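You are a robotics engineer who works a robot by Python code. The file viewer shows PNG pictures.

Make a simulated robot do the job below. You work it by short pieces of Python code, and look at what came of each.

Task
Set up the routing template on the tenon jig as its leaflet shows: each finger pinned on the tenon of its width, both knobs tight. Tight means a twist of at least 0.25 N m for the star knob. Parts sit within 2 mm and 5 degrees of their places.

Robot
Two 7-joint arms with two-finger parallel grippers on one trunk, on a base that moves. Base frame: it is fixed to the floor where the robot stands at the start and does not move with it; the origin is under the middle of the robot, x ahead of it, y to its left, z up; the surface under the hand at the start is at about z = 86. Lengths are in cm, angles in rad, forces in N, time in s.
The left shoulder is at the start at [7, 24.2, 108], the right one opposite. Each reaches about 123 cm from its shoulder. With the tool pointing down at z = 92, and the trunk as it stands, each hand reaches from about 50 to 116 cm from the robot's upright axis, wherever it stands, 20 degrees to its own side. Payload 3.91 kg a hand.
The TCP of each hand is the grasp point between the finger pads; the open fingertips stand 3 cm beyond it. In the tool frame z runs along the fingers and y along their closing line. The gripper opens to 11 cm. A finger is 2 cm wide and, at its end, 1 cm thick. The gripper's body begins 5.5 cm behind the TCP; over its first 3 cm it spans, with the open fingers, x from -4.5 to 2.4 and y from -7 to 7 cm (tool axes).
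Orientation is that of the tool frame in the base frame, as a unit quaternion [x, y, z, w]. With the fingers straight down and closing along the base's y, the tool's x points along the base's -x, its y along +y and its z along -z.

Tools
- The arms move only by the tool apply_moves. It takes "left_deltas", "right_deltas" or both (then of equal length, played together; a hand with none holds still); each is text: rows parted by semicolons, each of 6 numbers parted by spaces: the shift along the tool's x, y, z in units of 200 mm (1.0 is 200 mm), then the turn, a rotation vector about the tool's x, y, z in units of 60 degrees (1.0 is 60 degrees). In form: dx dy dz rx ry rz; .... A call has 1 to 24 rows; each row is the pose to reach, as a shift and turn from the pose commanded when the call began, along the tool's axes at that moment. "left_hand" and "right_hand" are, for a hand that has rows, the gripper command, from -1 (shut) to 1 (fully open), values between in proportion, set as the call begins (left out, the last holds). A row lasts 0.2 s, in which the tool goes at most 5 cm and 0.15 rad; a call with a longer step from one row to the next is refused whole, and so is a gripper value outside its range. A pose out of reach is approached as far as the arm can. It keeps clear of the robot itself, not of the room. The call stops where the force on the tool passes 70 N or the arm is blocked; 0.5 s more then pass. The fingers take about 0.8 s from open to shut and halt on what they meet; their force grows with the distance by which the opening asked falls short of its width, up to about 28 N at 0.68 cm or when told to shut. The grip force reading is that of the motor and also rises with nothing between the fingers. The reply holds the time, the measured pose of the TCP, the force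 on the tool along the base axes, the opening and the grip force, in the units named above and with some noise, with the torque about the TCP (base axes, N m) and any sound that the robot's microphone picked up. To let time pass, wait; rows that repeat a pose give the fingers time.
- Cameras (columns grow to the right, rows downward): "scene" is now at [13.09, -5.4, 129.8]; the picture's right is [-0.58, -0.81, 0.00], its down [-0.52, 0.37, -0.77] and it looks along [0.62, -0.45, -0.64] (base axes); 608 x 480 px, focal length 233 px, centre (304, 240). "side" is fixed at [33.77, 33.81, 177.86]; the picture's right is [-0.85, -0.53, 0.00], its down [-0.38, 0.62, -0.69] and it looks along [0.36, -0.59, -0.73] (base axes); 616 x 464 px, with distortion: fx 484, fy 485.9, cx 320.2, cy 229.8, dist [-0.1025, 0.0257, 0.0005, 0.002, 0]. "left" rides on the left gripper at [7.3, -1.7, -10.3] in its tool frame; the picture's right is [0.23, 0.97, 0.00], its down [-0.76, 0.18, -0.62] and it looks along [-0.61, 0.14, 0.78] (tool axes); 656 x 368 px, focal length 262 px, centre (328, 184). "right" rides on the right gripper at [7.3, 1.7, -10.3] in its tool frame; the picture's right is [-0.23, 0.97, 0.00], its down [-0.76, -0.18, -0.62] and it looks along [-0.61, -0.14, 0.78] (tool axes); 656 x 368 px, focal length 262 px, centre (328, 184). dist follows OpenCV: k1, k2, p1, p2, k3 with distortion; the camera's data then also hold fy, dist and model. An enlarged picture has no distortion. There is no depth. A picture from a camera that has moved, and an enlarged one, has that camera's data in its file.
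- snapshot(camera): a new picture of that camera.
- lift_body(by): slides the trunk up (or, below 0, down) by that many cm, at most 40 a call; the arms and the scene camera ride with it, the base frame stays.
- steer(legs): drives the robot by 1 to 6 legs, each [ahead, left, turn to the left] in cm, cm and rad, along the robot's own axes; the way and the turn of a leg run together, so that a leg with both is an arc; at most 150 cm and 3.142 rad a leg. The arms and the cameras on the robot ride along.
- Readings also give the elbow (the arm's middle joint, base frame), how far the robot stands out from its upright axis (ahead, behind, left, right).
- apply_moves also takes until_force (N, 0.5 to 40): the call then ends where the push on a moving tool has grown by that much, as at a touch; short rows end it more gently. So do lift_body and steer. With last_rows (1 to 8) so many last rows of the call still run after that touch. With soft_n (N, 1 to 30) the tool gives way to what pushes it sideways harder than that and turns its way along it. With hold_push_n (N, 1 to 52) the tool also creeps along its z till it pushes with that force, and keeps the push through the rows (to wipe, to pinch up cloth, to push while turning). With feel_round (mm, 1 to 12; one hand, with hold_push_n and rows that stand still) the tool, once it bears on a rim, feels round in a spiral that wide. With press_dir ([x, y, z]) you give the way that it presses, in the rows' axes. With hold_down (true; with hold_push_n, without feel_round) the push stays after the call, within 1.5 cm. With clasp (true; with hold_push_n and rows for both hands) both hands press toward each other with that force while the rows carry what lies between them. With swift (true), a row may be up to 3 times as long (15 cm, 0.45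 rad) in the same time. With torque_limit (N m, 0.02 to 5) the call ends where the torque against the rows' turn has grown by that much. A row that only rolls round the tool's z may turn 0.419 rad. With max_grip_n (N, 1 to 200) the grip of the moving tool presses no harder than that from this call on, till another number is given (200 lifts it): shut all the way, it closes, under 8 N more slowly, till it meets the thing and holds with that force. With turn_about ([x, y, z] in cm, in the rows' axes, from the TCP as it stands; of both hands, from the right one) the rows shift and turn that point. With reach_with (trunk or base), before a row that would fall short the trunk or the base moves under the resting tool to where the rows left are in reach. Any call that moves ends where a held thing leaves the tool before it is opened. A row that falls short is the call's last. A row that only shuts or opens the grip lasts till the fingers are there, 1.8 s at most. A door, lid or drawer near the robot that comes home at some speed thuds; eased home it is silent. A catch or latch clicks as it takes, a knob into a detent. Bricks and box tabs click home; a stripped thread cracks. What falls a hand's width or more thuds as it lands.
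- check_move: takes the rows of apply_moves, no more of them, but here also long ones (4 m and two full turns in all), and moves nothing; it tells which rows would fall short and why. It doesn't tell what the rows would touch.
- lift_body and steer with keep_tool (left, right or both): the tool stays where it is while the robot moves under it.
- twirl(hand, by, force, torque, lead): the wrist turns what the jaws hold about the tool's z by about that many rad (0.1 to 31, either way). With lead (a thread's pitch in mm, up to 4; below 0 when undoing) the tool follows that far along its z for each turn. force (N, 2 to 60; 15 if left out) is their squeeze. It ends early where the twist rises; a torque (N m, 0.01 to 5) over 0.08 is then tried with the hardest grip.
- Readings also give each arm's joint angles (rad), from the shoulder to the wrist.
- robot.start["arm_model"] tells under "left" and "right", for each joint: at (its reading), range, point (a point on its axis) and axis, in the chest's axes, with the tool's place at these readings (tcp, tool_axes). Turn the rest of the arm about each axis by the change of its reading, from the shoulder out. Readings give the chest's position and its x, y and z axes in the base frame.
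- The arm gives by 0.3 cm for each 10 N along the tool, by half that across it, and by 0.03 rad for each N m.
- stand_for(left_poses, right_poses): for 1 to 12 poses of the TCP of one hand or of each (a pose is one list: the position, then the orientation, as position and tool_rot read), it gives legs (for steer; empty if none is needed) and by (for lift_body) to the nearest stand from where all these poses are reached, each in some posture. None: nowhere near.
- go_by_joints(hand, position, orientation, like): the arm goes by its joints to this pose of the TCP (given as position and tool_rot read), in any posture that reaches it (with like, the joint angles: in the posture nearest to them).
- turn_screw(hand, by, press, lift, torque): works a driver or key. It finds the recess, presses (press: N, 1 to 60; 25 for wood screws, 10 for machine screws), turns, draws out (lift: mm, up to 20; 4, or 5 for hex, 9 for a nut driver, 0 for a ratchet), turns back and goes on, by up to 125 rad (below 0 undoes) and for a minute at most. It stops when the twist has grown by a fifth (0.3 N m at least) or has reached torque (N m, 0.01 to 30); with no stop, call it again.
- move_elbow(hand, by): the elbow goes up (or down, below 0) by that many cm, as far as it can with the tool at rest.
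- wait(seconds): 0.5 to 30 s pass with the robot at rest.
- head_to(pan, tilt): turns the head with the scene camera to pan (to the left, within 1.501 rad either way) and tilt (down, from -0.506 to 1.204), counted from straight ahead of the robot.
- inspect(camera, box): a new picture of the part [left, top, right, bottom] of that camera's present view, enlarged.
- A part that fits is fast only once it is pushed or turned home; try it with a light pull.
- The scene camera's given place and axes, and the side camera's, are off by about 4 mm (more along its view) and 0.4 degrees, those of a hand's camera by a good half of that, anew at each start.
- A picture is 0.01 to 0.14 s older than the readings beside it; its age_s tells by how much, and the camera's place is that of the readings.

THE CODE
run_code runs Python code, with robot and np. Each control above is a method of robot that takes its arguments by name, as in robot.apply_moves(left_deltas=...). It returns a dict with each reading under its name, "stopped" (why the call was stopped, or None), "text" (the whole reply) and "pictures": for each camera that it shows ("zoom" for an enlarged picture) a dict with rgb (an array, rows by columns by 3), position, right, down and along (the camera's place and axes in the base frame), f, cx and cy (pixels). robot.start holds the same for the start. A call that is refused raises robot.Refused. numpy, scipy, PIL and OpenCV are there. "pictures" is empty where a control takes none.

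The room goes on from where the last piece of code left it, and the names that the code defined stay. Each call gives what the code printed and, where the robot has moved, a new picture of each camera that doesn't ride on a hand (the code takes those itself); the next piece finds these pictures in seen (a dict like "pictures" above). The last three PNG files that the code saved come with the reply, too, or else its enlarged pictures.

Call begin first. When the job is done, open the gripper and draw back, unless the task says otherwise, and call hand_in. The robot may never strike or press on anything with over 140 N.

Request:
begin()

```text
The code runs in /workdir/runs/start0.
clock: 0.0
left_position: [86.94, 10.98, 124.78]
left_tool_rot: [0.0, 1.0, 0.001, 0.0]
left_contact_force: [-0.4, -0.8, -1.1]
left_wrist_torque: [-0.02, 0.0, -0.01]
left_gripper_width: 11.01
left_gripper_force: 0.0
left_joint angles: [1.843, 0.443, -1.29, 1.285, -1.435, 2.011, -2.236]
left_elbow: [55.01, 43.96, 122.63]
right_position: [55.77, -48.73, 115.19]
right_tool_rot: [0.0, 1.0, 0.0, 0.0]
right_contact_force: [-0.4, -0.2, 0.5]
right_wrist_torque: [0.04, -0.03, 0.0]
right_gripper_width: 11.0
right_gripper_force: 0.0
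right_joint angles: [-0.016, 2.014, 0.298, 2.066, -1.056, 1.583, -2.571]
right_elbow: [10.87, -72.71, 132.48]
trunk travel left (down, up): [-52.5, 41.5]
robot x, y, heading: [0.19, 0.29, -0.003]
stands out: [93.5, 27.0, 53.4, 82.8]
chest position: [0.83, -0.29, 107.91]
chest axes: [[1.0, 0.0, -0.0084], [0.0, 1.0, 0.0027], [0.0084, -0.0027, 1.0]]
head pan, tilt: [-0.625, 0.691]
at 0 s; pictures: scene, side
```

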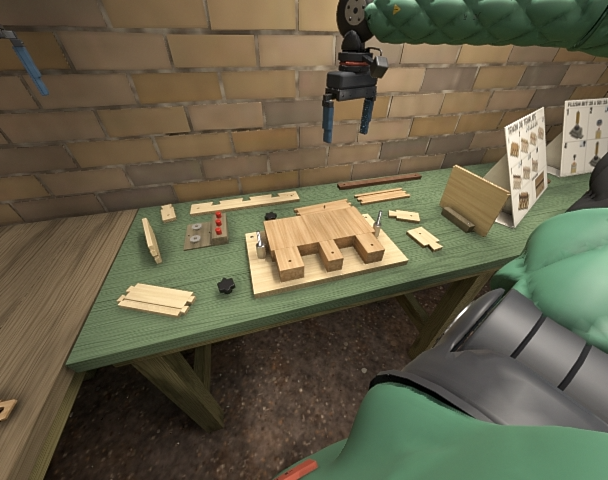

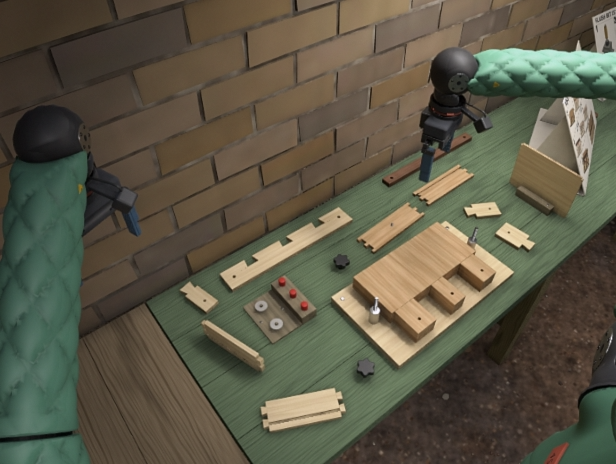

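```python
print(robot.start.keys())
print(robot.start['arm_model'])
r=robot.inspect(camera='scene',box=[490,95,570,235])
r=robot.inspect(camera='side',box=[300,190,540,380])
r=robot.inspect(camera='side',box=[170,190,380,380])
print(r['text'])
```

```text
dict_keys(['stopped', 'text', 'clock', 'left_position', 'left_tool_rot', 'left_contact_force', 'left_wrist_torque', 'left_gripper_width', 'left_gripper_force', 'left_joint angles', 'left_elbow', 'right_position', 'right_tool_rot', 'right_contact_force', 'right_wrist_torque', 'right_gripper_width', 'right_gripper_force', 'right_joint angles', 'right_elbow', 'trunk travel left (down, up)', 'robot x, y, heading', 'stands out', 'chest position', 'chest axes', 'head pan, tilt', 'pictures', 'arm_model'])
{'left': {'at': [1.84394, 0.44401, -1.29067, 1.28439, -1.43553, 2.01062, -2.23559], 'range': [[-1.15192, 2.96706], [-0.40143, 2.56563], [-2.56563, 2.56563], [0.03491, 2.51327], [-2.86234, 2.86234], [-2.00713, 2.00713], [-3.00197, 3.00197]], 'point': [[6.09, 15.88, 0.08], [6.09, 24.54, 0.06], [20.17, 31.52, 4.11], [54.19, 44.59, 14.99], [65.76, 35.69, 22.46], [84.49, 11.59, 37.32], [84.58, 11.57, 31.82]], 'axis': [[0.0, -1.0, 0.0027], [-0.2778, 0.0026, 0.9606], [-0.8675, -0.4302, -0.2497], [0.3811, -0.2521, -0.8895], [-0.5518, 0.7099, -0.4377], [0.7864, 0.6176, 0.0102], [-0.0162, 0.0041, 0.9999]], 'slides': [False, False, False, False, False, False, False], 'tcp': [84.8, 11.51, 18.32], 'tool_axes': [[-0.9999, -0.0008, -0.0162], [-0.0008, 1.0, -0.0041], [0.0162, -0.0041, -0.9999]]}, 'right': {'at': [-0.01571, 2.01446, 0.29897, 2.0663, -1.05645, 1.58214, -2.57122], 'range': [[-1.15192, 2.96706], [-0.40143, 2.56563], [-2.56563, 2.56563], [0.03491, 2.51327], [-2.86234, 2.86234], [-2.00713, 2.00713], [-3.00197, 3.00197]], 'point':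 [[6.09, -15.3, 0.17], [6.09, -23.96, 0.19], [6.14, -38.59, 7.19], [9.81, -72.27, 24.49], [24.95, -66.35, 26.72], [53.49, -48.0, 27.48], [53.58, -48.02, 21.98]], 'axis': [[0.0, -1.0, 0.0027], [-1.0, 0.0, 0.0073], [0.0031, -0.9021, 0.4316], [-0.2882, 0.4125, 0.8642], [0.8409, 0.5407, 0.0224], [-0.5406, 0.8412, -0.0126], [0.0161, -0.0046, -0.9999]], 'slides': [False, False, False, False, False, False, False], 'tcp': [53.8, -48.09, 8.48], 'tool_axes': [[-0.9999, -0.0009, -0.0161], [-0.0008, 1.0, -0.0046], [0.0161, -0.0046, -0.9999]]}}
2.40 times; it has an f, cx and cy of its own
at 0 s; pictures: 002_zoom.png, 003_zoom.png, 004_zoom.png
```

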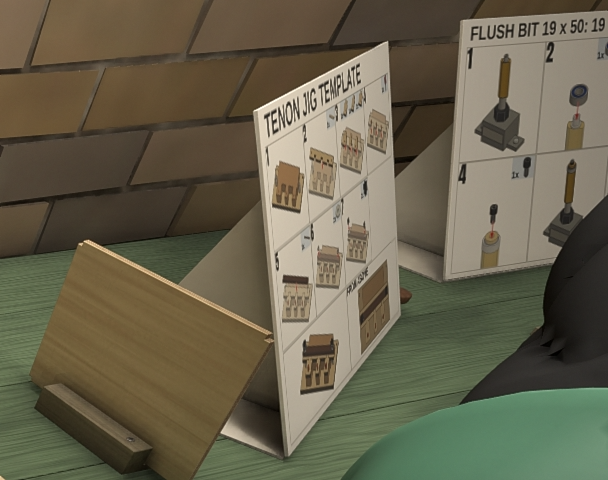

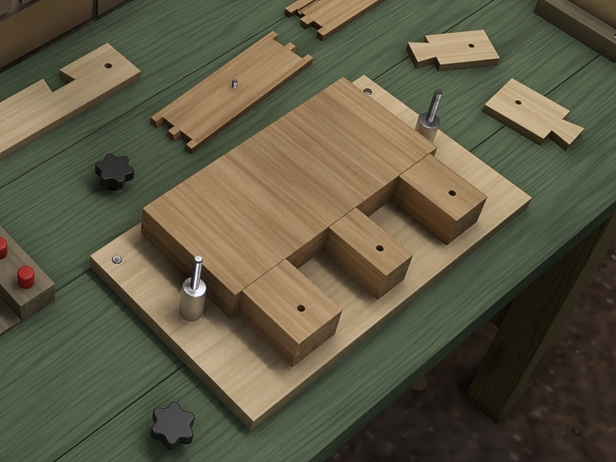

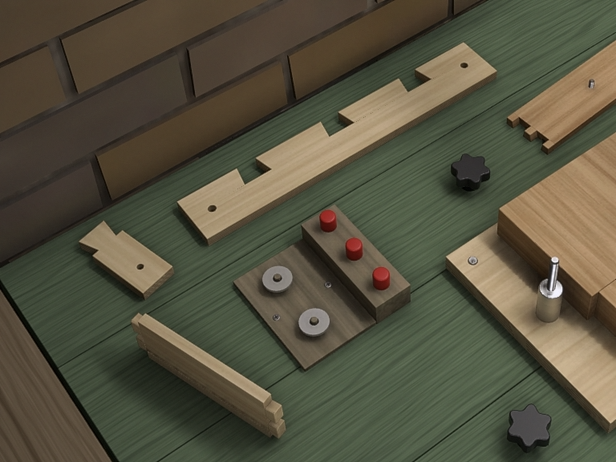

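```python
from PIL import Image
import cv2
from scipy.spatial.transform import Rotation as Rot
def save(p,name):
    Image.fromarray(p['rgb'] if isinstance(p,dict) else p).save(name)
def ray(p,u,v):
    if 'dist' in p and p.get('dist') is not None:
        K=np.array([[p['f'],0,p['cx']],[0,p.get('fy',p['f']),p['cy']],[0,0,1]])
        x,y=cv2.undistortPoints(np.array([[[u,v]]],float),K,np.array(p['dist'],float))[0,0]
    else:
        x=(u-p['cx'])/p['f']; y=(v-p['cy'])/p['f']
    d=np.array(p['right'])*x+np.array(p['down'])*y+np.array(p['along'])
    return np.array(p['position'],float),d/np.linalg.norm(d)
def hit(p,u,v,z):
    o,d=ray(p,u,v); return o+d*(z-o[2])/d[2]
def tri(obs):
    A=np.zeros((3,3));b=np.zeros(3)
    rs=[ray(*o) for o in obs]
    for o,d in rs:
        M=np.eye(3)-np.outer(d,d);A+=M;b+=M@o
    x=np.linalg.solve(A,b)
    return x,[float(np.linalg.norm(np.cross(x-o,d))) for o,d in rs]
def proj(p,X):
    d=np.array(X,float)-np.array(p['position'])
    z=d@np.array(p['along'])
    return np.array([p['cx']+p['f']*(d@np.array(p['right']))/z,p['cy']+p['f']*(d@np.array(p['down']))/z])
np.set_printoptions(precision=3,suppress=True,linewidth=150)
S0=robot.start['pictures']
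for k,p in S0.items(): print(k,{a:b for a,b in p.items() if a!='rgb'})
a=robot.snapshot(camera='right'); b=robot.snapshot(camera='left')
print(a['text'])
R0=a['pictures']['right']; L0=b['pictures']['left']
print({a:b for a,b in R0.items() if a!='rgb'})
save(R0,'r.png');save(L0,'l.png')
sc=S0['scene'];sd=S0['side']
for n,a,b in [('knob1',(226,286),(366,368)),('knob2',(270,215),(341,262)),('stud',(260,233),(377,298)),('stud2',(380,211),(477,228)),('basecorner',(254,298),(398,368))]:
    print(n,tri([(sc,*a),(sd,*b)]))
for u,v in [(512,228),(535,200),(495,222)]: print(hit(sc,u,v,86))
```

```text
scene {'position': array([ 13.09,  -5.4 , 129.8 ]), 'right': array([-0.585, -0.811,  0.003]), 'down': array([-0.523,  0.375, -0.765]), 'along': array([ 0.62 , -0.449, -0.644]), 'f': 233.2, 'cx': 304.0, 'cy': 240.0, 'age_s': 0.027}
right {'position': array([ 48.43, -47.01, 125.54]), 'right': array([0.226, 0.974, 0.001]), 'down': array([ 0.762, -0.177,  0.622]), 'along': array([ 0.606, -0.14 , -0.783]), 'f': 262.4, 'cx': 328.0, 'cy': 184.0, 'age_s': 0.022}
left {'position': array([ 79.51,   9.07, 134.96]), 'right': array([-0.228,  0.974,  0.002]), 'down': array([0.763, 0.178, 0.621]), 'along': array([ 0.605,  0.143, -0.784]), 'f': 262.4, 'cx': 328.0, 'cy': 184.0, 'age_s': 0.021}
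side {'position': array([ 33.77,  33.81, 177.86]), 'right': array([-0.851, -0.525,  0.   ]), 'down': array([-0.381,  0.618, -0.688]), 'along': array([ 0.361, -0.586, -0.726]), 'f': 484.0, 'cx': 320.2, 'cy': 229.8, 'fy': 485.9, 'dist': array([-0.102,  0.026,  0.001,  0.002,  0.   ]), 'model': 'radial', 'age_s': 0.032}
taken
{'position': array([ 48.43, -47.01, 125.54]), 'right': array([0.226, 0.974, 0.001]), 'down': array([ 0.762, -0.177,  0.622]), 'along': array([ 0.606, -0.14 , -0.783]), 'f': 262.4, 'cx': 328.0, 'cy': 184.0, 'age_s': 0.022}
knob1 (array([ 50.403, -10.814,  88.083]), [0.03039754687187456, 0.030397546871879507])
knob2 (array([ 68.47 , -32.15 ,  88.697]), [0.3142457837413069, 0.3142457837413086])
stud (array([ 54.619, -22.507,  95.205]), [0.00018103877073340568, 0.00018103877072786422])
stud2 (array([ 43.296, -51.843,  96.324]), [0.007103352022430961, 0.007103352022427803])
basecorner (array([ 44.983, -14.882,  86.587]), [0.0745015239993249, 0.07450152399932546])
[ 22.188 -92.127  86.   ]
[  24.277 -118.547   86.   ]
[ 26.711 -91.308  86.   ]
at 0 s; pictures: r.png, l.png
```

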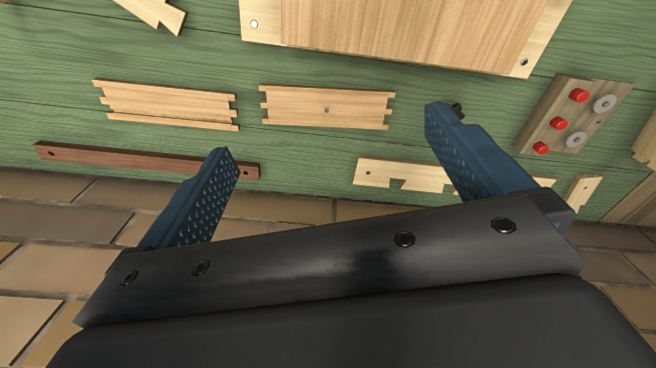

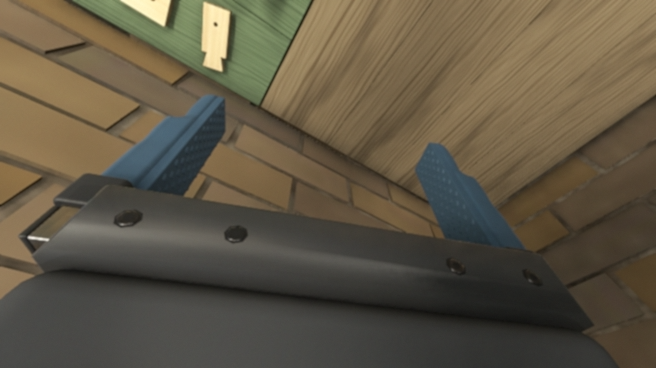

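```python
for u,v in [(68,365),(300,311),(500,262),(137,210),(440,170)]: print(hit(sc,u,v,86))
z1=robot.inspect(camera='scene',box=[490,103,570,166])['pictures']['zoom']
z2=robot.inspect(camera='scene',box=[490,160,570,223])['pictures']['zoom']
print({a:b for a,b in z1.items() if a!='rgb'})
```

```text
[51.68  18.345 86.   ]
[ 36.589 -21.435  86.   ]
[ 17.927 -72.634  86.   ]
[101.607   1.3    86.   ]
[  59.371 -115.28    86.   ]
{'position': array([ 13.09,  -5.4 , 129.8 ]), 'right': array([-0.585, -0.811,  0.003]), 'down': array([-0.523,  0.375, -0.765]), 'along': array([ 0.62 , -0.449, -0.644]), 'f': 1772.3, 'cx': -1413.6, 'cy': 1041.8, 'age_s': 0.027}
at 0 s; pictures: 007_zoom.png, 008_zoom.png
```

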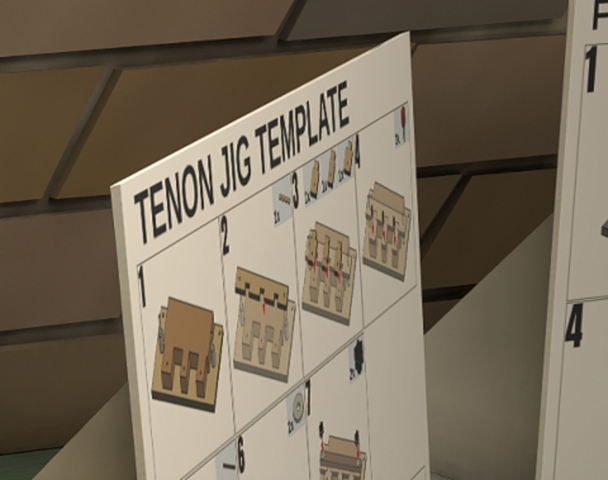

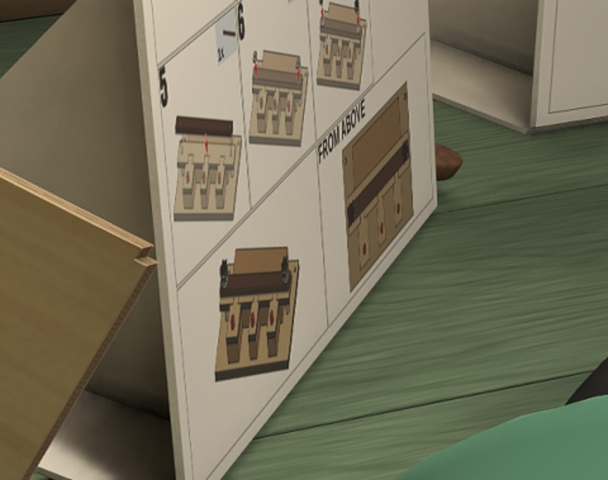

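```python
r=robot.head_to(pan=-1.45,tilt=0.6)
print(r['text'])
```

```text
clock: 1.6
left_position: [86.93, 10.97, 124.74]
left_tool_rot: [0.0, 1.0, 0.001, -0.001]
left_contact_force: [0.6, 0.4, 0.2]
left_wrist_torque: [-0.01, -0.01, 0.01]
left_gripper_width: 11.01
left_gripper_force: 0.2
left_joint angles: [1.843, 0.443, -1.292, 1.285, -1.435, 2.011, -2.236]
left_elbow: [55.01, 43.96, 122.63]
right_position: [55.76, -48.72, 115.2]
right_tool_rot: [0.0, 1.0, 0.001, -0.001]
right_contact_force: [-0.3, 0.5, 0.9]
right_wrist_torque: [0.01, 0.02, 0.04]
right_gripper_width: 11.0
right_gripper_force: 0.1
right_joint angles: [-0.016, 2.014, 0.3, 2.066, -1.054, 1.583, -2.571]
right_elbow: [10.87, -72.71, 132.48]
trunk travel left (down, up): [-52.5, 41.5]
robot x, y, heading: [0.19, 0.29, -0.003]
stands out: [93.5, 27.0, 53.4, 82.8]
chest position: [0.83, -0.29, 107.91]
chest axes: [[1.0, 0.0, -0.0084], [0.0, 1.0, 0.0027], [0.0084, -0.0027, 1.0]]
head pan, tilt: [-1.452, 0.602]
at 2 s; pictures: scene, side
```

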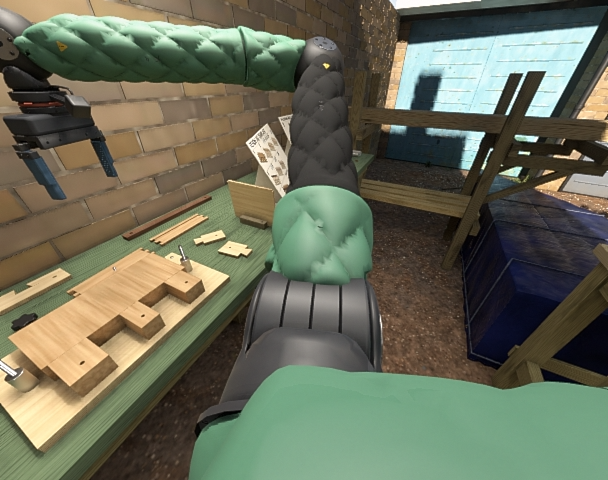

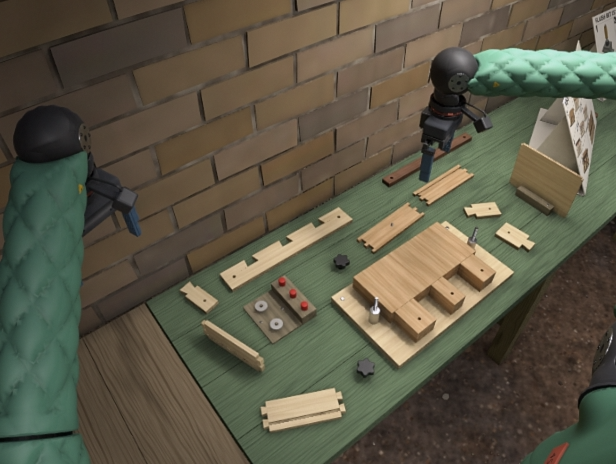

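```python
ST={'r':r}
def upd(r):
    ST['r']=r; return r
def pose(h):
    r=ST['r']; return np.array(r[h+'_position'],float),Rot.from_quat(r[h+'_tool_rot'])
def brief(r,h=None):
    for s in ([h] if h else ['left','right']):
        print(s,'p',r[s+'_position'],'q',r[s+'_tool_rot'],'F',r[s+'_contact_force'],'T',r[s+'_wrist_torque'],'w',r[s+'_gripper_width'],'gf',r[s+'_gripper_force'],'J',r[s+'_joint angles'])
    if r['stopped']: print('STOPPED:',r['stopped'])
    known=('clock','left_','right_','trunk travel','robot x','stands out','chest','head pan','at ')
    for l in r['text'].split('\n'):
        if not l.startswith(known): print('  >>',l)
def fmt(rows): return '; '.join(' '.join('%.5f'%x for x in row) for row in rows)
def path_rows(p0,R0,wps,step=4.0,astep=0.12):
    rows=[];pa,Ra=p0,R0
    for pb,Rb in wps:
        pb=np.array(pb,float)
        rv=(Ra.inv()*Rb).as_rotvec()
        n=max(1,int(np.ceil(max(np.linalg.norm(pb-pa)/step,np.linalg.norm(rv)/astep))))
        for i in range(1,n+1):
            t=i/n;p=pa+(pb-pa)*t;R=Ra*Rot.from_rotvec(rv*t)
            rows.append(np.r_[R0.inv().apply(p-p0)/20,(R0.inv()*R).as_rotvec()/(np.pi/3)])
        pa,Ra=pb,Rb
    return rows
def check(h,wps):
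    p0,R0=pose(h)
    rows=[np.r_[R0.inv().apply(np.array(p)-p0)/20,(R0.inv()*R).as_rotvec()/(np.pi/3)] for p,R in wps]
    c=robot.check_move(**{h+'_deltas':fmt(rows)}); print(c['text']); return c
def move(h,p,R=None,step=4.0,astep=0.12,grip=None,quiet=True,**kw):
    p=np.array(p,float)
    while True:
        p0,R0=pose(h)
        Rt=R0 if R is None else R
        R=Rt
        rows=path_rows(p0,R0,[(p,Rt)],step,astep)
        more=len(rows)>24
        a={h+'_deltas':fmt(rows[:24])}
        if grip is not None: a[h+'_hand']=grip
        r=upd(robot.apply_moves(**a,**kw))
        if r['stopped'] or not more: break
        if np.linalg.norm(pose(h)[0]-p0)<0.05 and (pose(h)[1]*R0.inv()).magnitude()<0.02: break
    if not quiet or r['stopped']: brief(r,h)
    return r
DOWN=Rot.from_quat([0,1,0,0])
def down(yaw_deg=0,tilt_deg=0):
    # tilt>0: fingers lean forward (toward the tool's -x, away from the camera)
    return Rot.from_euler('z',yaw_deg,degrees=True)*Rot.from_euler('y',-tilt_deg,degrees=True)*DOWN
def snap(c): return robot.snapshot(camera=c)['pictures'][c]
def zoom(c,box): return robot.inspect(camera=c,box=[int(x) for x in box])['pictures']['zoom']
print(down(0,45).as_matrix())
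check('right',[((45,-55,128),down(0,0)),((15,-80,128),down(0,20)),((-2,-102,120),down(5,45))])
```

```text
[[-0.707  0.     0.707]
 [ 0.     1.     0.   ]
 [-0.707  0.    -0.707]]
right hand would fall short: row 2, 3 (row 2: joint 6, 7 at its end (1 is at the shoulder); short by 14.7 cm and 0.122 rad; another posture of the arm reaches the last pose; with reach_with the robot looks for a place from which the rows are in reach)
at 2 s; pictures: scene, side
```

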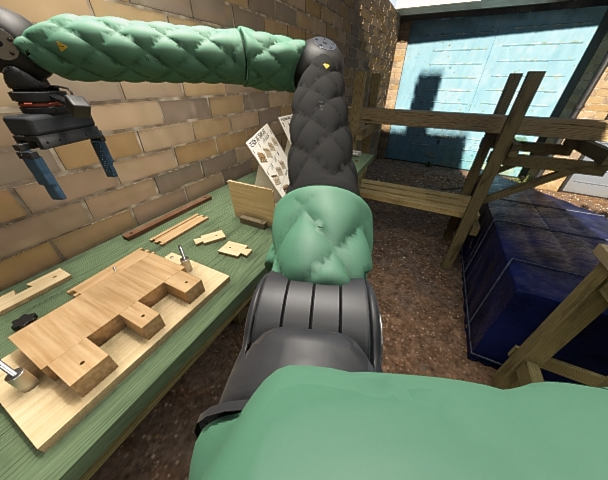

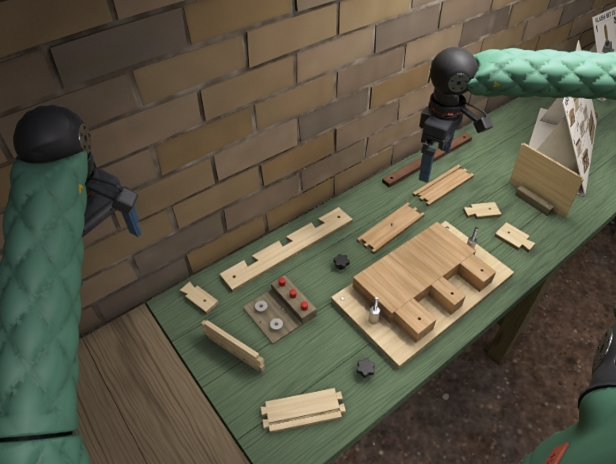

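```python
from scipy.optimize import least_squares
AM=robot.start['arm_model']
def fk(h,q,full=False):
    m=AM[h];R=np.eye(3);t=np.zeros(3);pts=[]
    for i in range(7):
        a=np.array(m['axis'][i]);a=a/np.linalg.norm(a);p=np.array(m['point'][i])
        pts.append(R@p+t)
        Ri=Rot.from_rotvec(a*(q[i]-m['at'][i])).as_matrix()
        t=R@(p-Ri@p)+t;R=R@Ri
    P=R@np.array(m['tcp'])+t;Rt=R@np.array(m['tool_axes']).T
    C=np.array(ST['r']['chest axes']).T;c=np.array(ST['r']['chest position'])
    if full: return C@P+c,Rot.from_matrix(C@Rt),[C@x+c for x in pts]
    return C@P+c,Rot.from_matrix(C@Rt)
def ik(h,p,R,q0=None,w=0.02):
    m=AM[h];lo,hi=np.array(m['range']).T
    q0=np.array(ST['r'][h+'_joint angles'] if q0 is None else q0,float)
    q0=np.clip(q0,lo+0.03,hi-0.03)
    def f(q):
        P,Rt=fk(h,q);return np.r_[(P-p)/10,(Rt*R.inv()).as_rotvec()*3,w*(q-q0)]
    s=least_squares(f,q0,bounds=(lo+0.02,hi-0.02))
    return s.x,np.linalg.norm(s.fun[:3])*10,np.linalg.norm(s.fun[3:6])/3
for h in ['left','right']:
    P,Rt=fk(h,r[h+'_joint angles']);print(P,Rt.as_quat())
for yaw in [0,-20,-40,-60]:
  for tilt in [25,45]:
    print(yaw,tilt,ik('right',np.array([-2,-95,120]),down(yaw,tilt)))
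for yaw in [-180,-160,-120,-110,-90,-45,-20,0,20,70]:
    print(yaw,ik('right',np.array([49,-37,98]),down(yaw,0)),ik('left',np.array([49,-37,98]),down(yaw,0)))
```

```text
[ 85.772  11.077 125.408] [0.001 1.    0.    0.003]
[ 54.676 -48.366 115.835] [-0.     1.     0.     0.003]
0 25 (array([ 1.893,  2.341, -0.918,  1.817, -1.269,  1.987, -2.982]), np.float64(11.669810025068015), np.float64(0.5773581342794273))
0 45 (array([ 2.216,  2.275, -0.903,  1.8  , -1.279,  1.987, -2.982]), np.float64(10.6407053401583), np.float64(0.5285879676341444))
-20 25 (array([ 1.84 ,  2.368, -0.92 ,  1.799, -1.446,  1.987, -2.982]), np.float64(7.316149386198042), np.float64(0.3686836214390436))
-20 45 (array([ 2.166,  2.3  , -0.898,  1.837, -1.534,  1.987, -2.982]), np.float64(7.294071063342907), np.float64(0.3685151288864848))
-40 25 (array([ 1.744,  2.429, -0.943,  1.782, -1.57 ,  1.893, -2.982]), np.float64(2.871951987529947), np.float64(0.15170828839401873))
-40 45 (array([ 1.783,  2.546, -0.989,  1.89 , -1.595,  1.517, -2.982]), np.float64(2.7850342857528116), np.float64(0.1652336822197573))
-60 25 (array([ 1.534,  2.546, -1.002,  1.779, -1.55 ,  1.682, -2.854]), np.float64(0.0030426404692022275), np.float64(5.744991622297674e-05))
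-60 45 (array([ 1.801,  2.546, -0.995,  1.91 , -1.784,  1.548, -2.867]), np.float64(0.003821594558492698), np.float64(8.765727176716676e-05))
-180 (array([-0.198,  2.546, -0.106,  2.42 , -2.842, -0.426, -2.982]), np.float64(10.354590570145714), np.float64(0.9562098803437716)) (array([ 1.483, -0.28 , -1.328,  2.052, -1.557,  1.987, -2.982]), np.float64(20.48594434231175), np.float64(0.9944609123166573))
-160 (array([-0.154,  2.546, -0.049,  2.397, -0.913,  0.762,  0.243]), np.float64(0.0039043664793898375), np.float64(0.00022320231101794787)) (array([ 2.75 , -0.381, -2.315,  1.848, -2.842, -0.653, -2.134]), np.float64(5.035796930730986), np.float64(0.25945674261071566))
-120 (array([-0.154,  2.546, -0.048,  2.397, -0.913,  0.762, -0.454]), np.float64(0.003032398913184092), np.float64(0.00016742283450899196)) (array([ 1.615, -0.171, -1.436,  1.809, -1.571,  1.692, -2.982]), np.float64(5.000341030807944), np.float64(0.28430864961629543))
-110 (array([-0.154,  2.546, -0.048,  2.397, -0.914,  0.762, -0.629]), np.float64(0.0028178082121661082), np.float64(0.0001536811190318246)) (array([ 1.575, -0.175, -1.405,  1.753, -1.571,  1.736, -2.982]), np.float64(2.8094691632496813), np.float64(0.1577111335208148))
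-90 (array([-0.151,  2.449, -0.002,  2.397, -1.002,  0.847, -0.895]), np.float64(0.002428443357925761), np.float64(0.00012589086447214784)) (array([ 1.597, -0.171, -1.423,  1.684, -1.529,  1.71 , -2.852]), np.float64(0.00039075075831397215), np.float64(2.892465295199514e-05))
-45 (array([-0.203,  2.114,  0.206,  2.398, -1.211,  1.17 , -1.49 ]), np.float64(0.001633995473171451), np.float64(7.012424920349217e-05)) (array([ 1.606, -0.17 , -1.43 ,  1.684, -1.521,  1.701, -2.067]), np.float64(0.0005629695543452598), np.float64(1.6406101073470775e-05))
-20 (array([-0.229,  2.059,  0.257,  2.398, -1.237,  1.227, -1.904]), np.float64(0.0012627871896485259), np.float64(4.604624421921899e-05)) (array([ 1.613, -0.169, -1.436,  1.684, -1.515,  1.693, -1.631]), np.float64(0.0008696688140083237), np.float64(3.2766124723825436e-05))
0 (array([-0.249,  2.027,  0.29 ,  2.398, -1.251,  1.26 , -2.242]), np.float64(0.0009888453225450906), np.float64(2.8395513960448343e-05)) (array([ 1.62 , -0.168, -1.441,  1.684, -1.509,  1.686, -1.282]), np.float64(0.0011338804912755698), np.float64(4.795855451047307e-05))
20 (array([-0.266,  2.003,  0.319,  2.398, -1.262,  1.287, -2.582]), np.float64(0.0007468293486027742), np.float64(1.4613770645751819e-05)) (array([ 1.628, -0.167, -1.448,  1.684, -1.502,  1.677, -0.934]), np.float64(0.0014042756658498878), np.float64(6.365463492534485e-05))
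70 (array([-1.132,  1.852,  1.328,  2.478, -1.419,  1.659, -2.982]), np.float64(5.070096497482858), np.float64(0.23021832126535047)) (array([ 1.66 , -0.164, -1.474,  1.684, -1.473,  1.643, -0.064]), np.float64(0.0020884421319013126), np.float64(0.00010403351064187233))
at 2 s; pictures: none, as the robot has not moved
```

```python
for yaw in [-180,-200,-215]:
  for tilt in [-60,-75]:
    q,e1,e2=ik('right',np.array([-2,-97,115]),down(yaw,tilt),q0=[0.5,2.2,-0.3,1.6,-1.3,1.4,-0.5])
    print(yaw,tilt,q,round(e1,2),round(e2,2),fk('right',q,True)[2][3])
check('right',[((45,-55,125),down(-60,0)),((20,-72,128),down(-130,0)),((0,-85,125),down(-190,-30)),((-2,-97,115),down(-200,-70))])
```

```text
-180 -60 [ 1.825  2.546 -1.141  1.572 -0.938  1.499 -0.853] 0.0 0.0 [-34.947 -57.4    98.707]
-180 -75 [ 1.989  2.546 -1.149  1.578 -0.864  1.426 -0.862] 0.0 0.0 [-32.844 -57.41   91.953]
-200 -60 [ 2.016  2.546 -1.077  1.726 -1.32   1.439 -0.498] 0.0 0.0 [-32.559 -57.312  91.072]
-200 -75 [ 2.209  2.546 -1.081  1.75  -1.306  1.346 -0.54 ] 0.0 0.0 [-28.589 -57.318  83.831]
-215 -60 [ 2.102  2.546 -1.065  1.835 -1.594  1.418 -0.252] 0.0 0.0 [-30.991 -57.296  87.774]
-215 -75 [ 2.315  2.546 -1.074  1.872 -1.625  1.315 -0.324] 0.0 0.0 [-25.837 -57.308  80.202]
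right hand would fall short: row 3 (row 3: joint 6, 7 at its end (1 is at the shoulder); short by 15.5 cm and 3.316 rad; another posture of the arm reaches the last pose; with reach_with the robot looks for a place from which the rows are in reach)
at 2 s; pictures: scene, side
```

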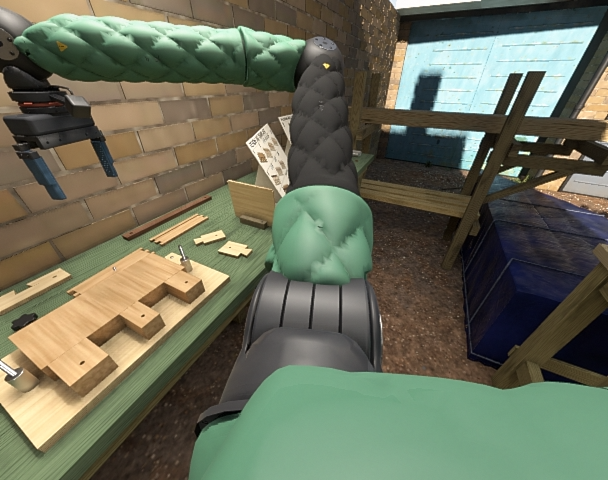

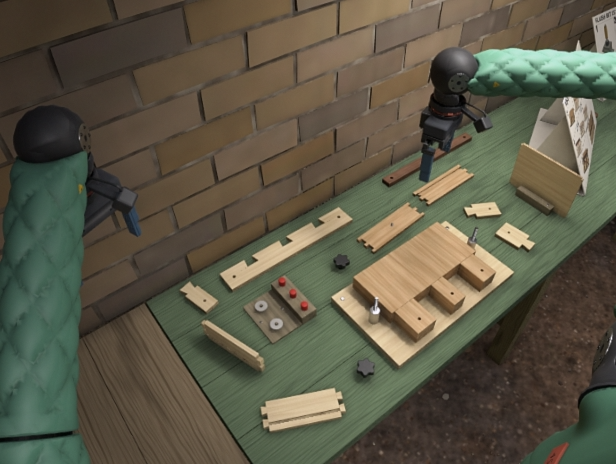

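```python
s2=seen['scene']
for u,v in [(495,385),(468,355),(460,262),(445,268),(600,440)]: print(hit(s2,u,v,0))
# leaflet corners
for n,a,b in [('top near',(506,132),(247,143)),('top far',(545,108),(268,123))]:
    print(n,ray(sc,*a),ray(s2,*b))
print(tri([(sc,506,132),(sd,572,98)]))
```

```text
[-85.998 -77.816   0.   ]
[-79.294 -93.161   0.   ]
[-110.484 -181.033    0.   ]
[ -94.435 -171.047    0.   ]
[-119.975  -59.286    0.   ]
top near (array([ 13.09,  -5.4 , 129.8 ]), array([ 0.254, -0.945, -0.205])) (array([  7.17,  -9.23, 130.62]), array([ 0.331, -0.921, -0.206]))
top far (array([ 13.09,  -5.4 , 129.8 ]), array([ 0.202, -0.97 , -0.134])) (array([  7.17,  -9.23, 130.62]), array([ 0.252, -0.958, -0.14 ]))
(array([ 35.986, -94.253, 111.376]), [1.1769182959914142, 1.1769182959913982])
at 2 s; pictures: none, as the robot has not moved
```

```python
move('right',(50,-50,126),down(-50,0))
move('right',(20,-70,128),down(-130,0),quiet=False)
check('right',[((0,-85,125),down(-190,-30)),((-2,-97,117),down(-190,-65))])
```

```text
right p [20.13, -69.93, 128.01] q [0.906, 0.423, 0.003, -0.001] F [0.0, -0.5, -0.3] T [-0.03, 0.0, 0.02] w 11.0 gf 0.1 J [1.044, 2.473, -0.635, 2.03, -0.918, 1.848, -1.023]
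  >> right joints allow a turn about the tool's z of: [4.014, -2.094]
every row is in reach
at 7 s; pictures: scene, side
```

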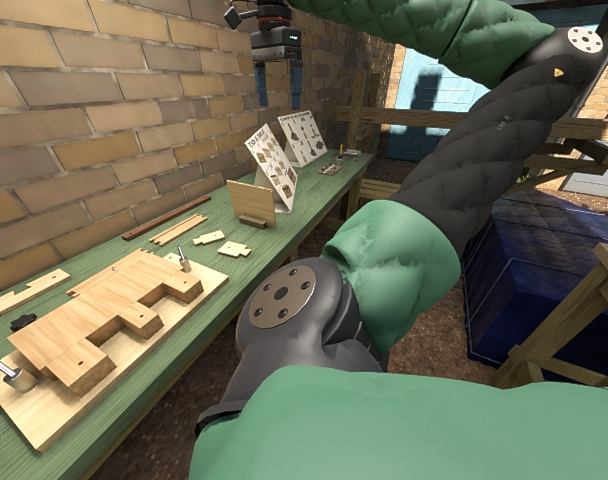

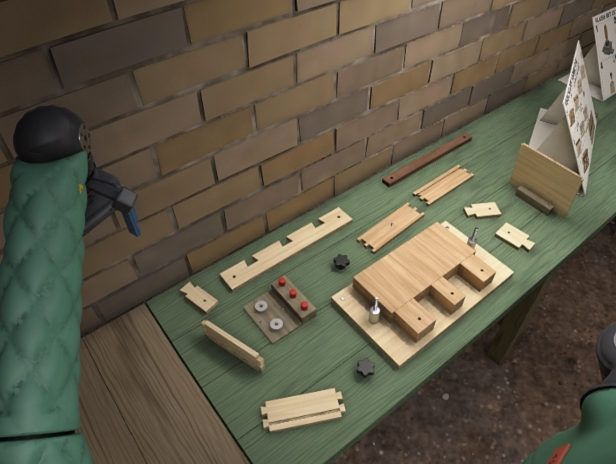

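```python
move('right',(0,-85,125),down(-190,-30))
move('right',(-2,-99,114),down(-190,-68),quiet=False)
p=snap('right');save(p,'r.png')
```

```text
right p [-2.25, -98.96, 113.91] q [0.827, -0.07, 0.556, 0.05] F [0.0, 0.2, 0.1] T [-0.01, -0.03, 0.04] w 11.0 gf 0.1 J [2.073, 2.515, -1.089, 1.614, -1.152, 1.471, -0.702]
  >> right joints allow a turn about the tool's z of: [3.665, -2.269]
at 12 s; pictures: scene, side, r.png
```

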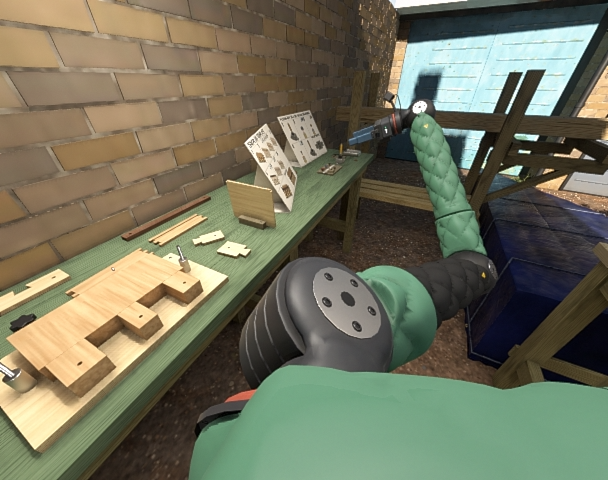

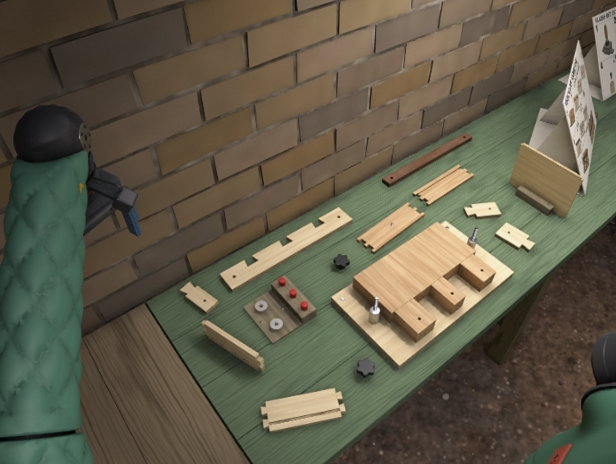

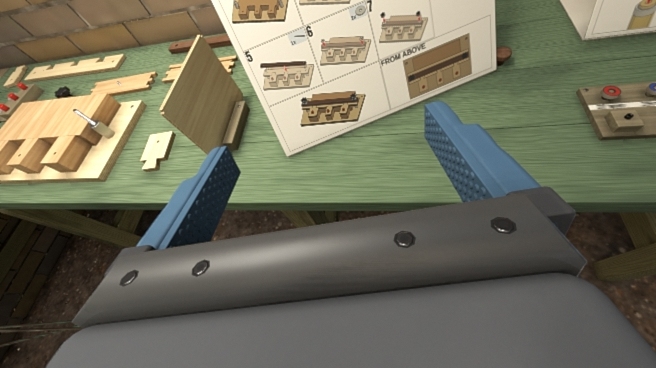

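```python
move('right',(5,-101,114),down(-185,-88),quiet=False)
p=snap('right');save(p,'r.png')
```

```text
right p [5.1, -100.87, 114.17] q [0.717, -0.032, 0.696, 0.032] F [0.4, 0.6, -0.2] T [-0.01, -0.01, 0.0] w 11.0 gf 0.0 J [2.372, 2.424, -1.183, 1.6, -1.101, 1.36, -0.745]
  >> right joints allow a turn about the tool's z of: [4.014, -2.269]
at 13 s; pictures: scene, side, r.png
```

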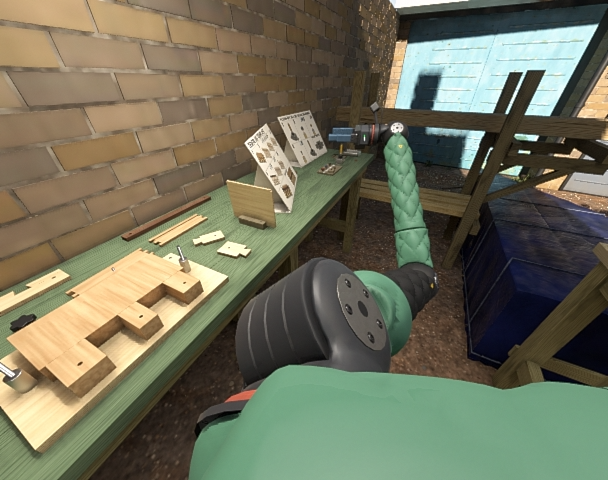

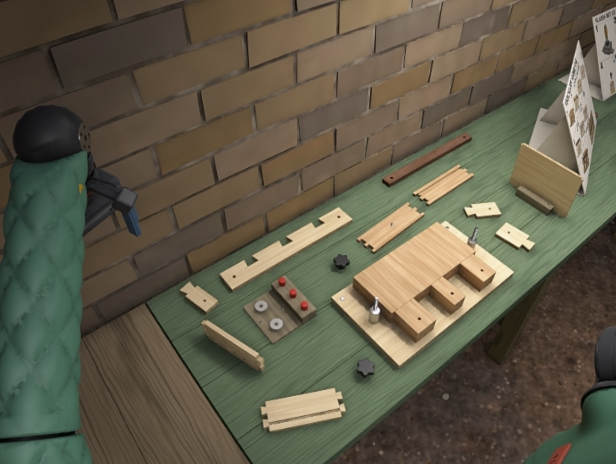

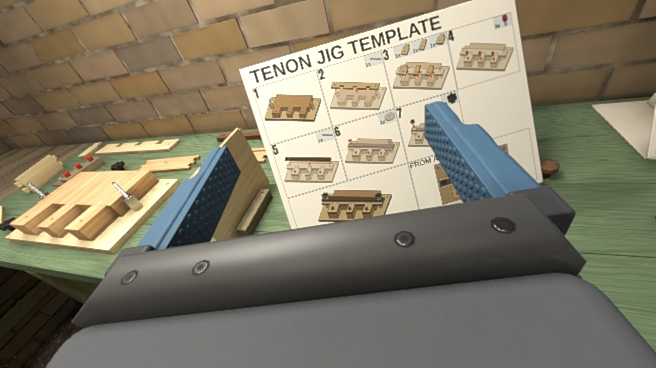

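```python
a=zoom('right',[250,55,390,135]);b=zoom('right',[380,10,520,95]);c=zoom('right',[270,110,410,190])
```

```text
at 13 s; pictures: 026_zoom.png, 027_zoom.png, 028_zoom.png
```

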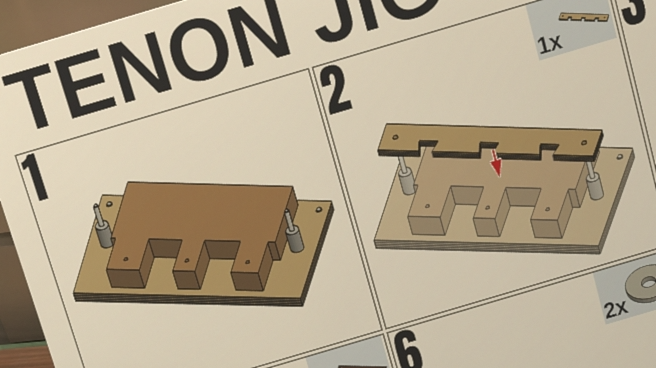

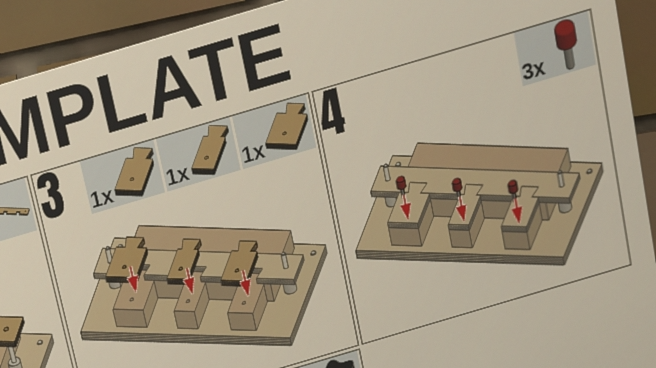

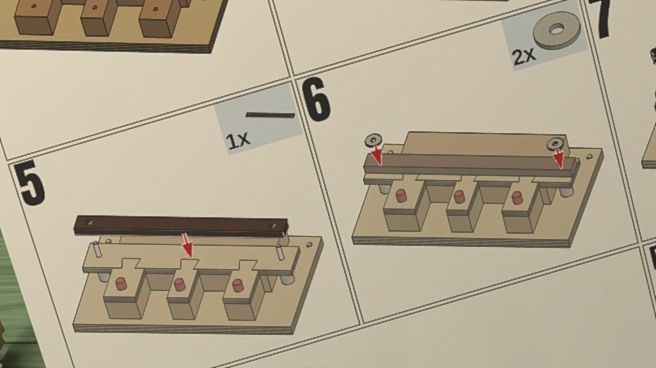

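```python
move('right',(7,-103,106),down(-185,-78))
p=snap('right');save(p,'r.png')
```

```text
at 15 s; pictures: scene, side, r.png
```

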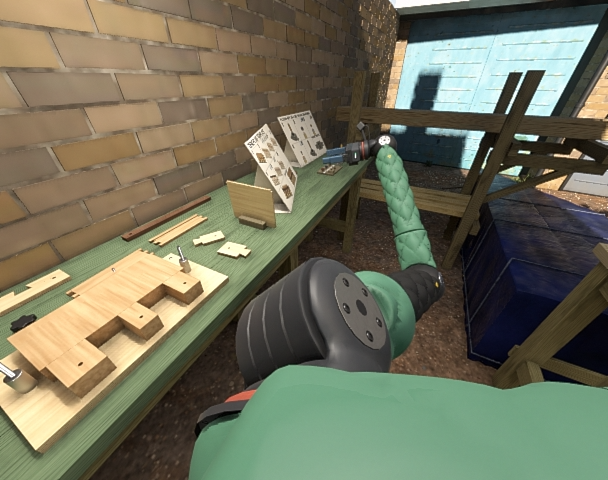

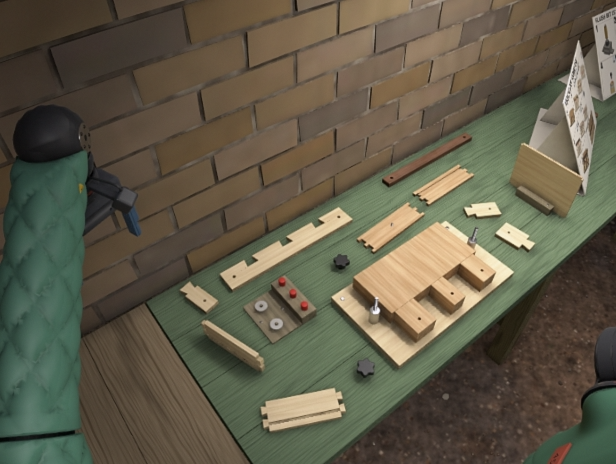

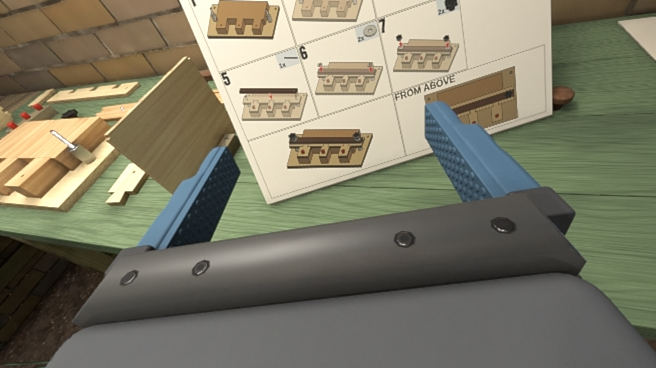

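```python
a=zoom('right',[355,0,495,80]);b=zoom('right',[270,115,390,182])
move('right',(7,-112,104),down(-185,-75))
p=snap('right')
c=zoom('right',[290,20,460,120])
```

```text
at 16 s; pictures: scene, side, 032_zoom.png, 033_zoom.png, 036_zoom.png
```

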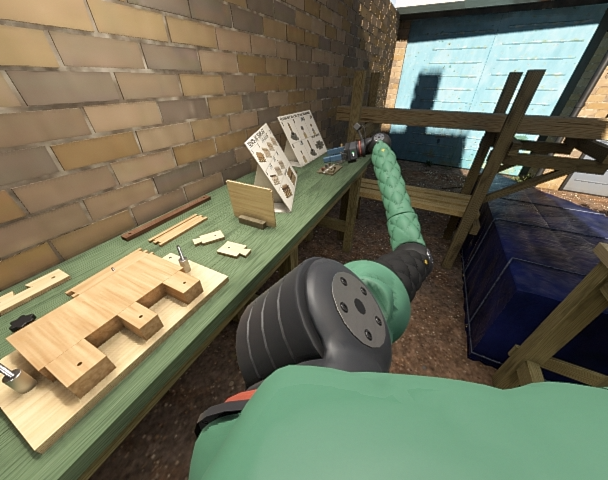

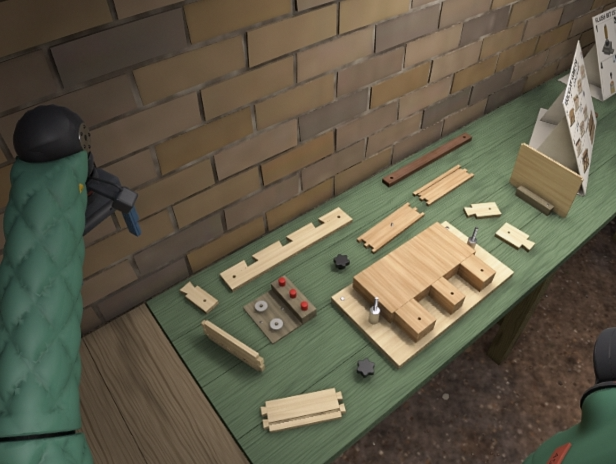

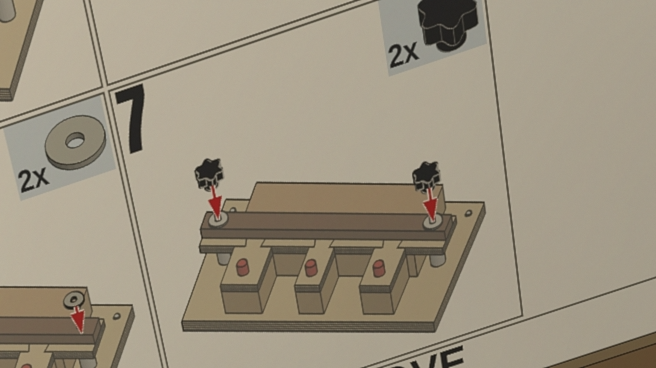

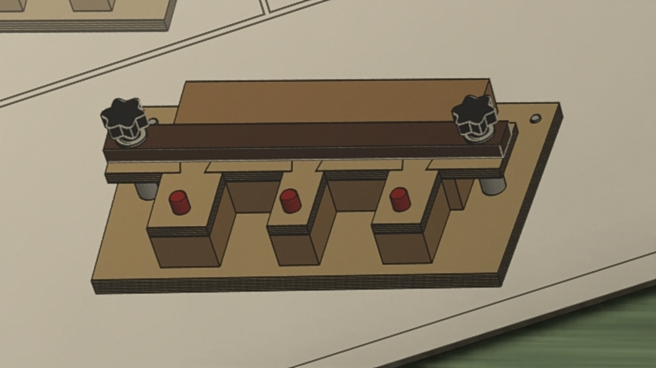

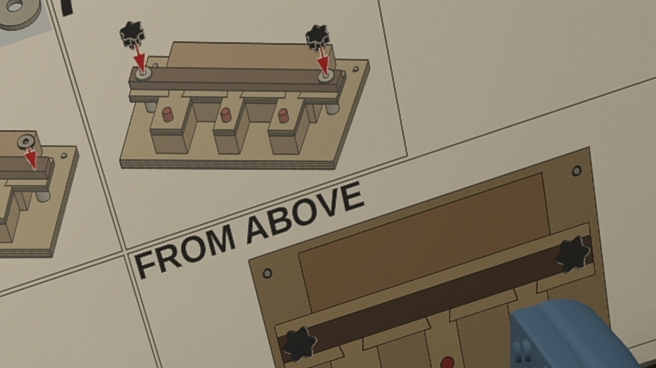

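```python
move('right',(8,-114,102),down(-185,-68))
p=snap('right')
c=zoom('right',[295,20,455,112])
```

```text
at 17 s; pictures: scene, side, 040_zoom.png
```

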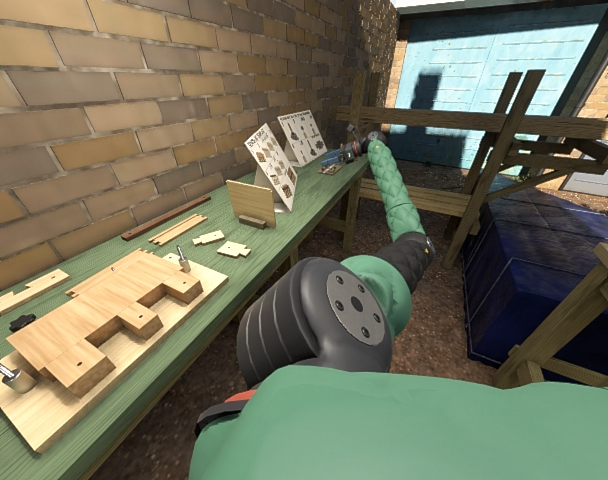

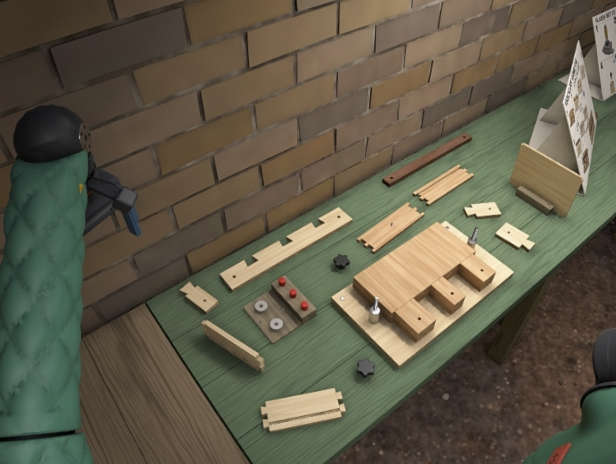

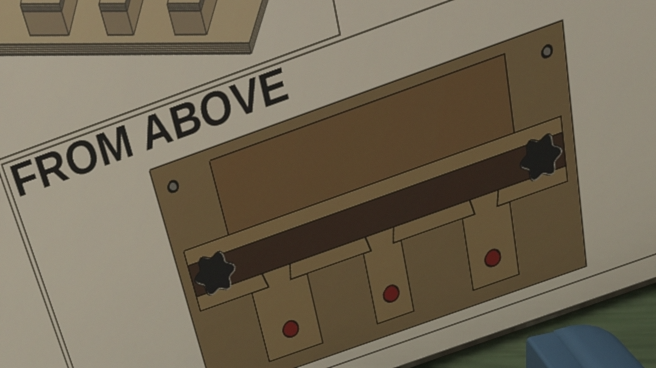

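```python
import time
move('right',(-2,-99,117),down(-190,-60))
move('right',(0,-85,125),down(-190,-30))
move('right',(20,-70,128),down(-130,0))
move('right',(50,-50,122),down(-60,0),quiet=False)
r=upd(robot.head_to(pan=-0.1,tilt=0.9))
```

```text
right p [49.6, -50.03, 121.98] q [0.499, 0.867, 0.0, 0.002] F [0.0, -0.4, 0.4] T [0.0, -0.04, 0.0] w 11.0 gf 0.1 J [0.248, 2.061, 0.152, 2.087, -0.956, 1.66, -1.576]
  >> right joints allow a turn about the tool's z of: [4.887, -1.571]
at 29 s; pictures: scene, side
```

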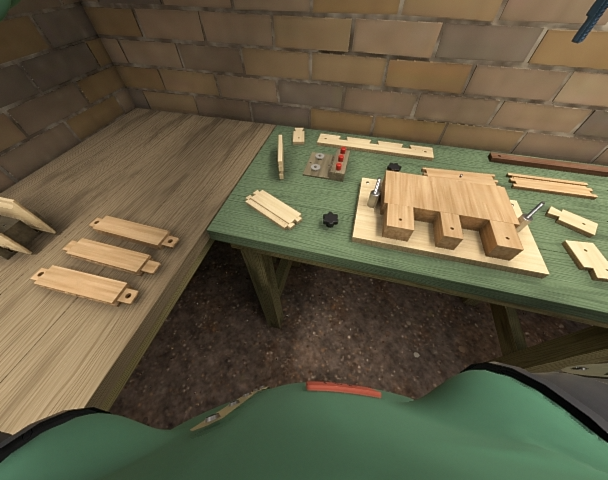

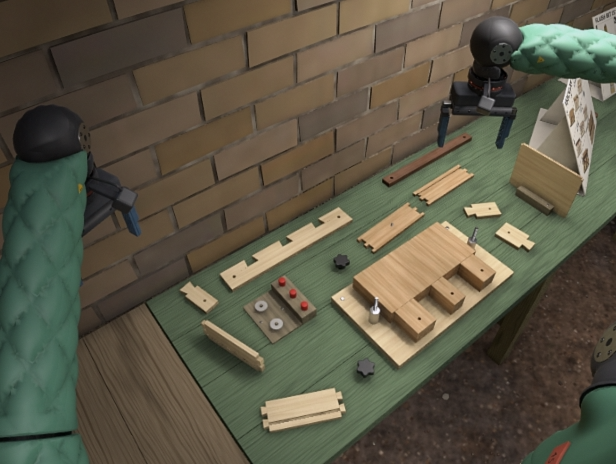

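```python
r=upd(robot.head_to(pan=1.5,tilt=0.8))
```

```text
at 31 s; pictures: scene, side
```

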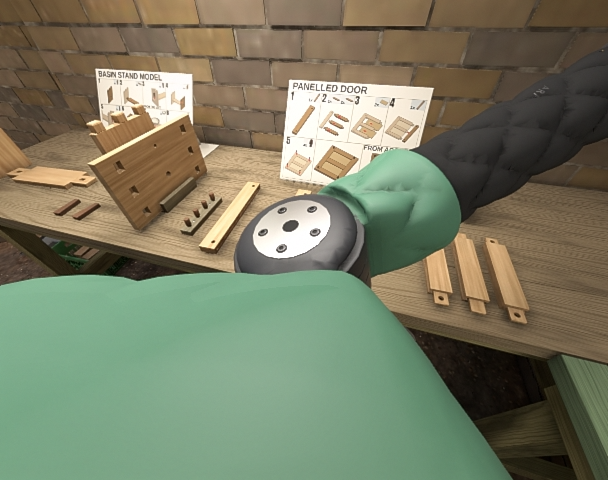

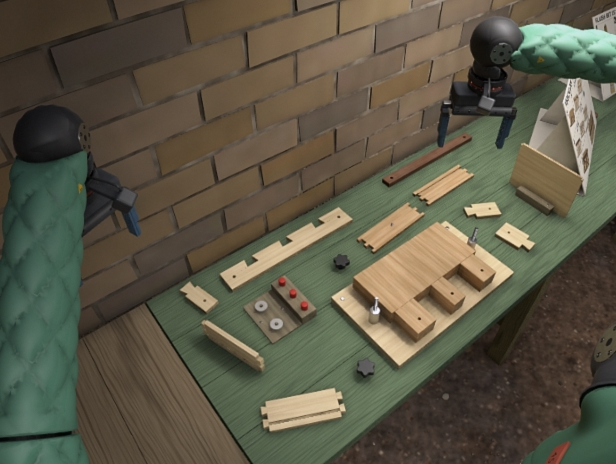

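```python
s3=seen['scene']
for u,v in [(550,352),(380,305),(200,263),(0,215)]: print(hit(s3,u,v,86))
```

```text
[50.545 19.282 86.   ]
[23.497 30.501 86.   ]
[-15.997  44.629  86.   ]
[-79.745  67.905  86.   ]
at 31 s; pictures: none, as the robot has not moved
```

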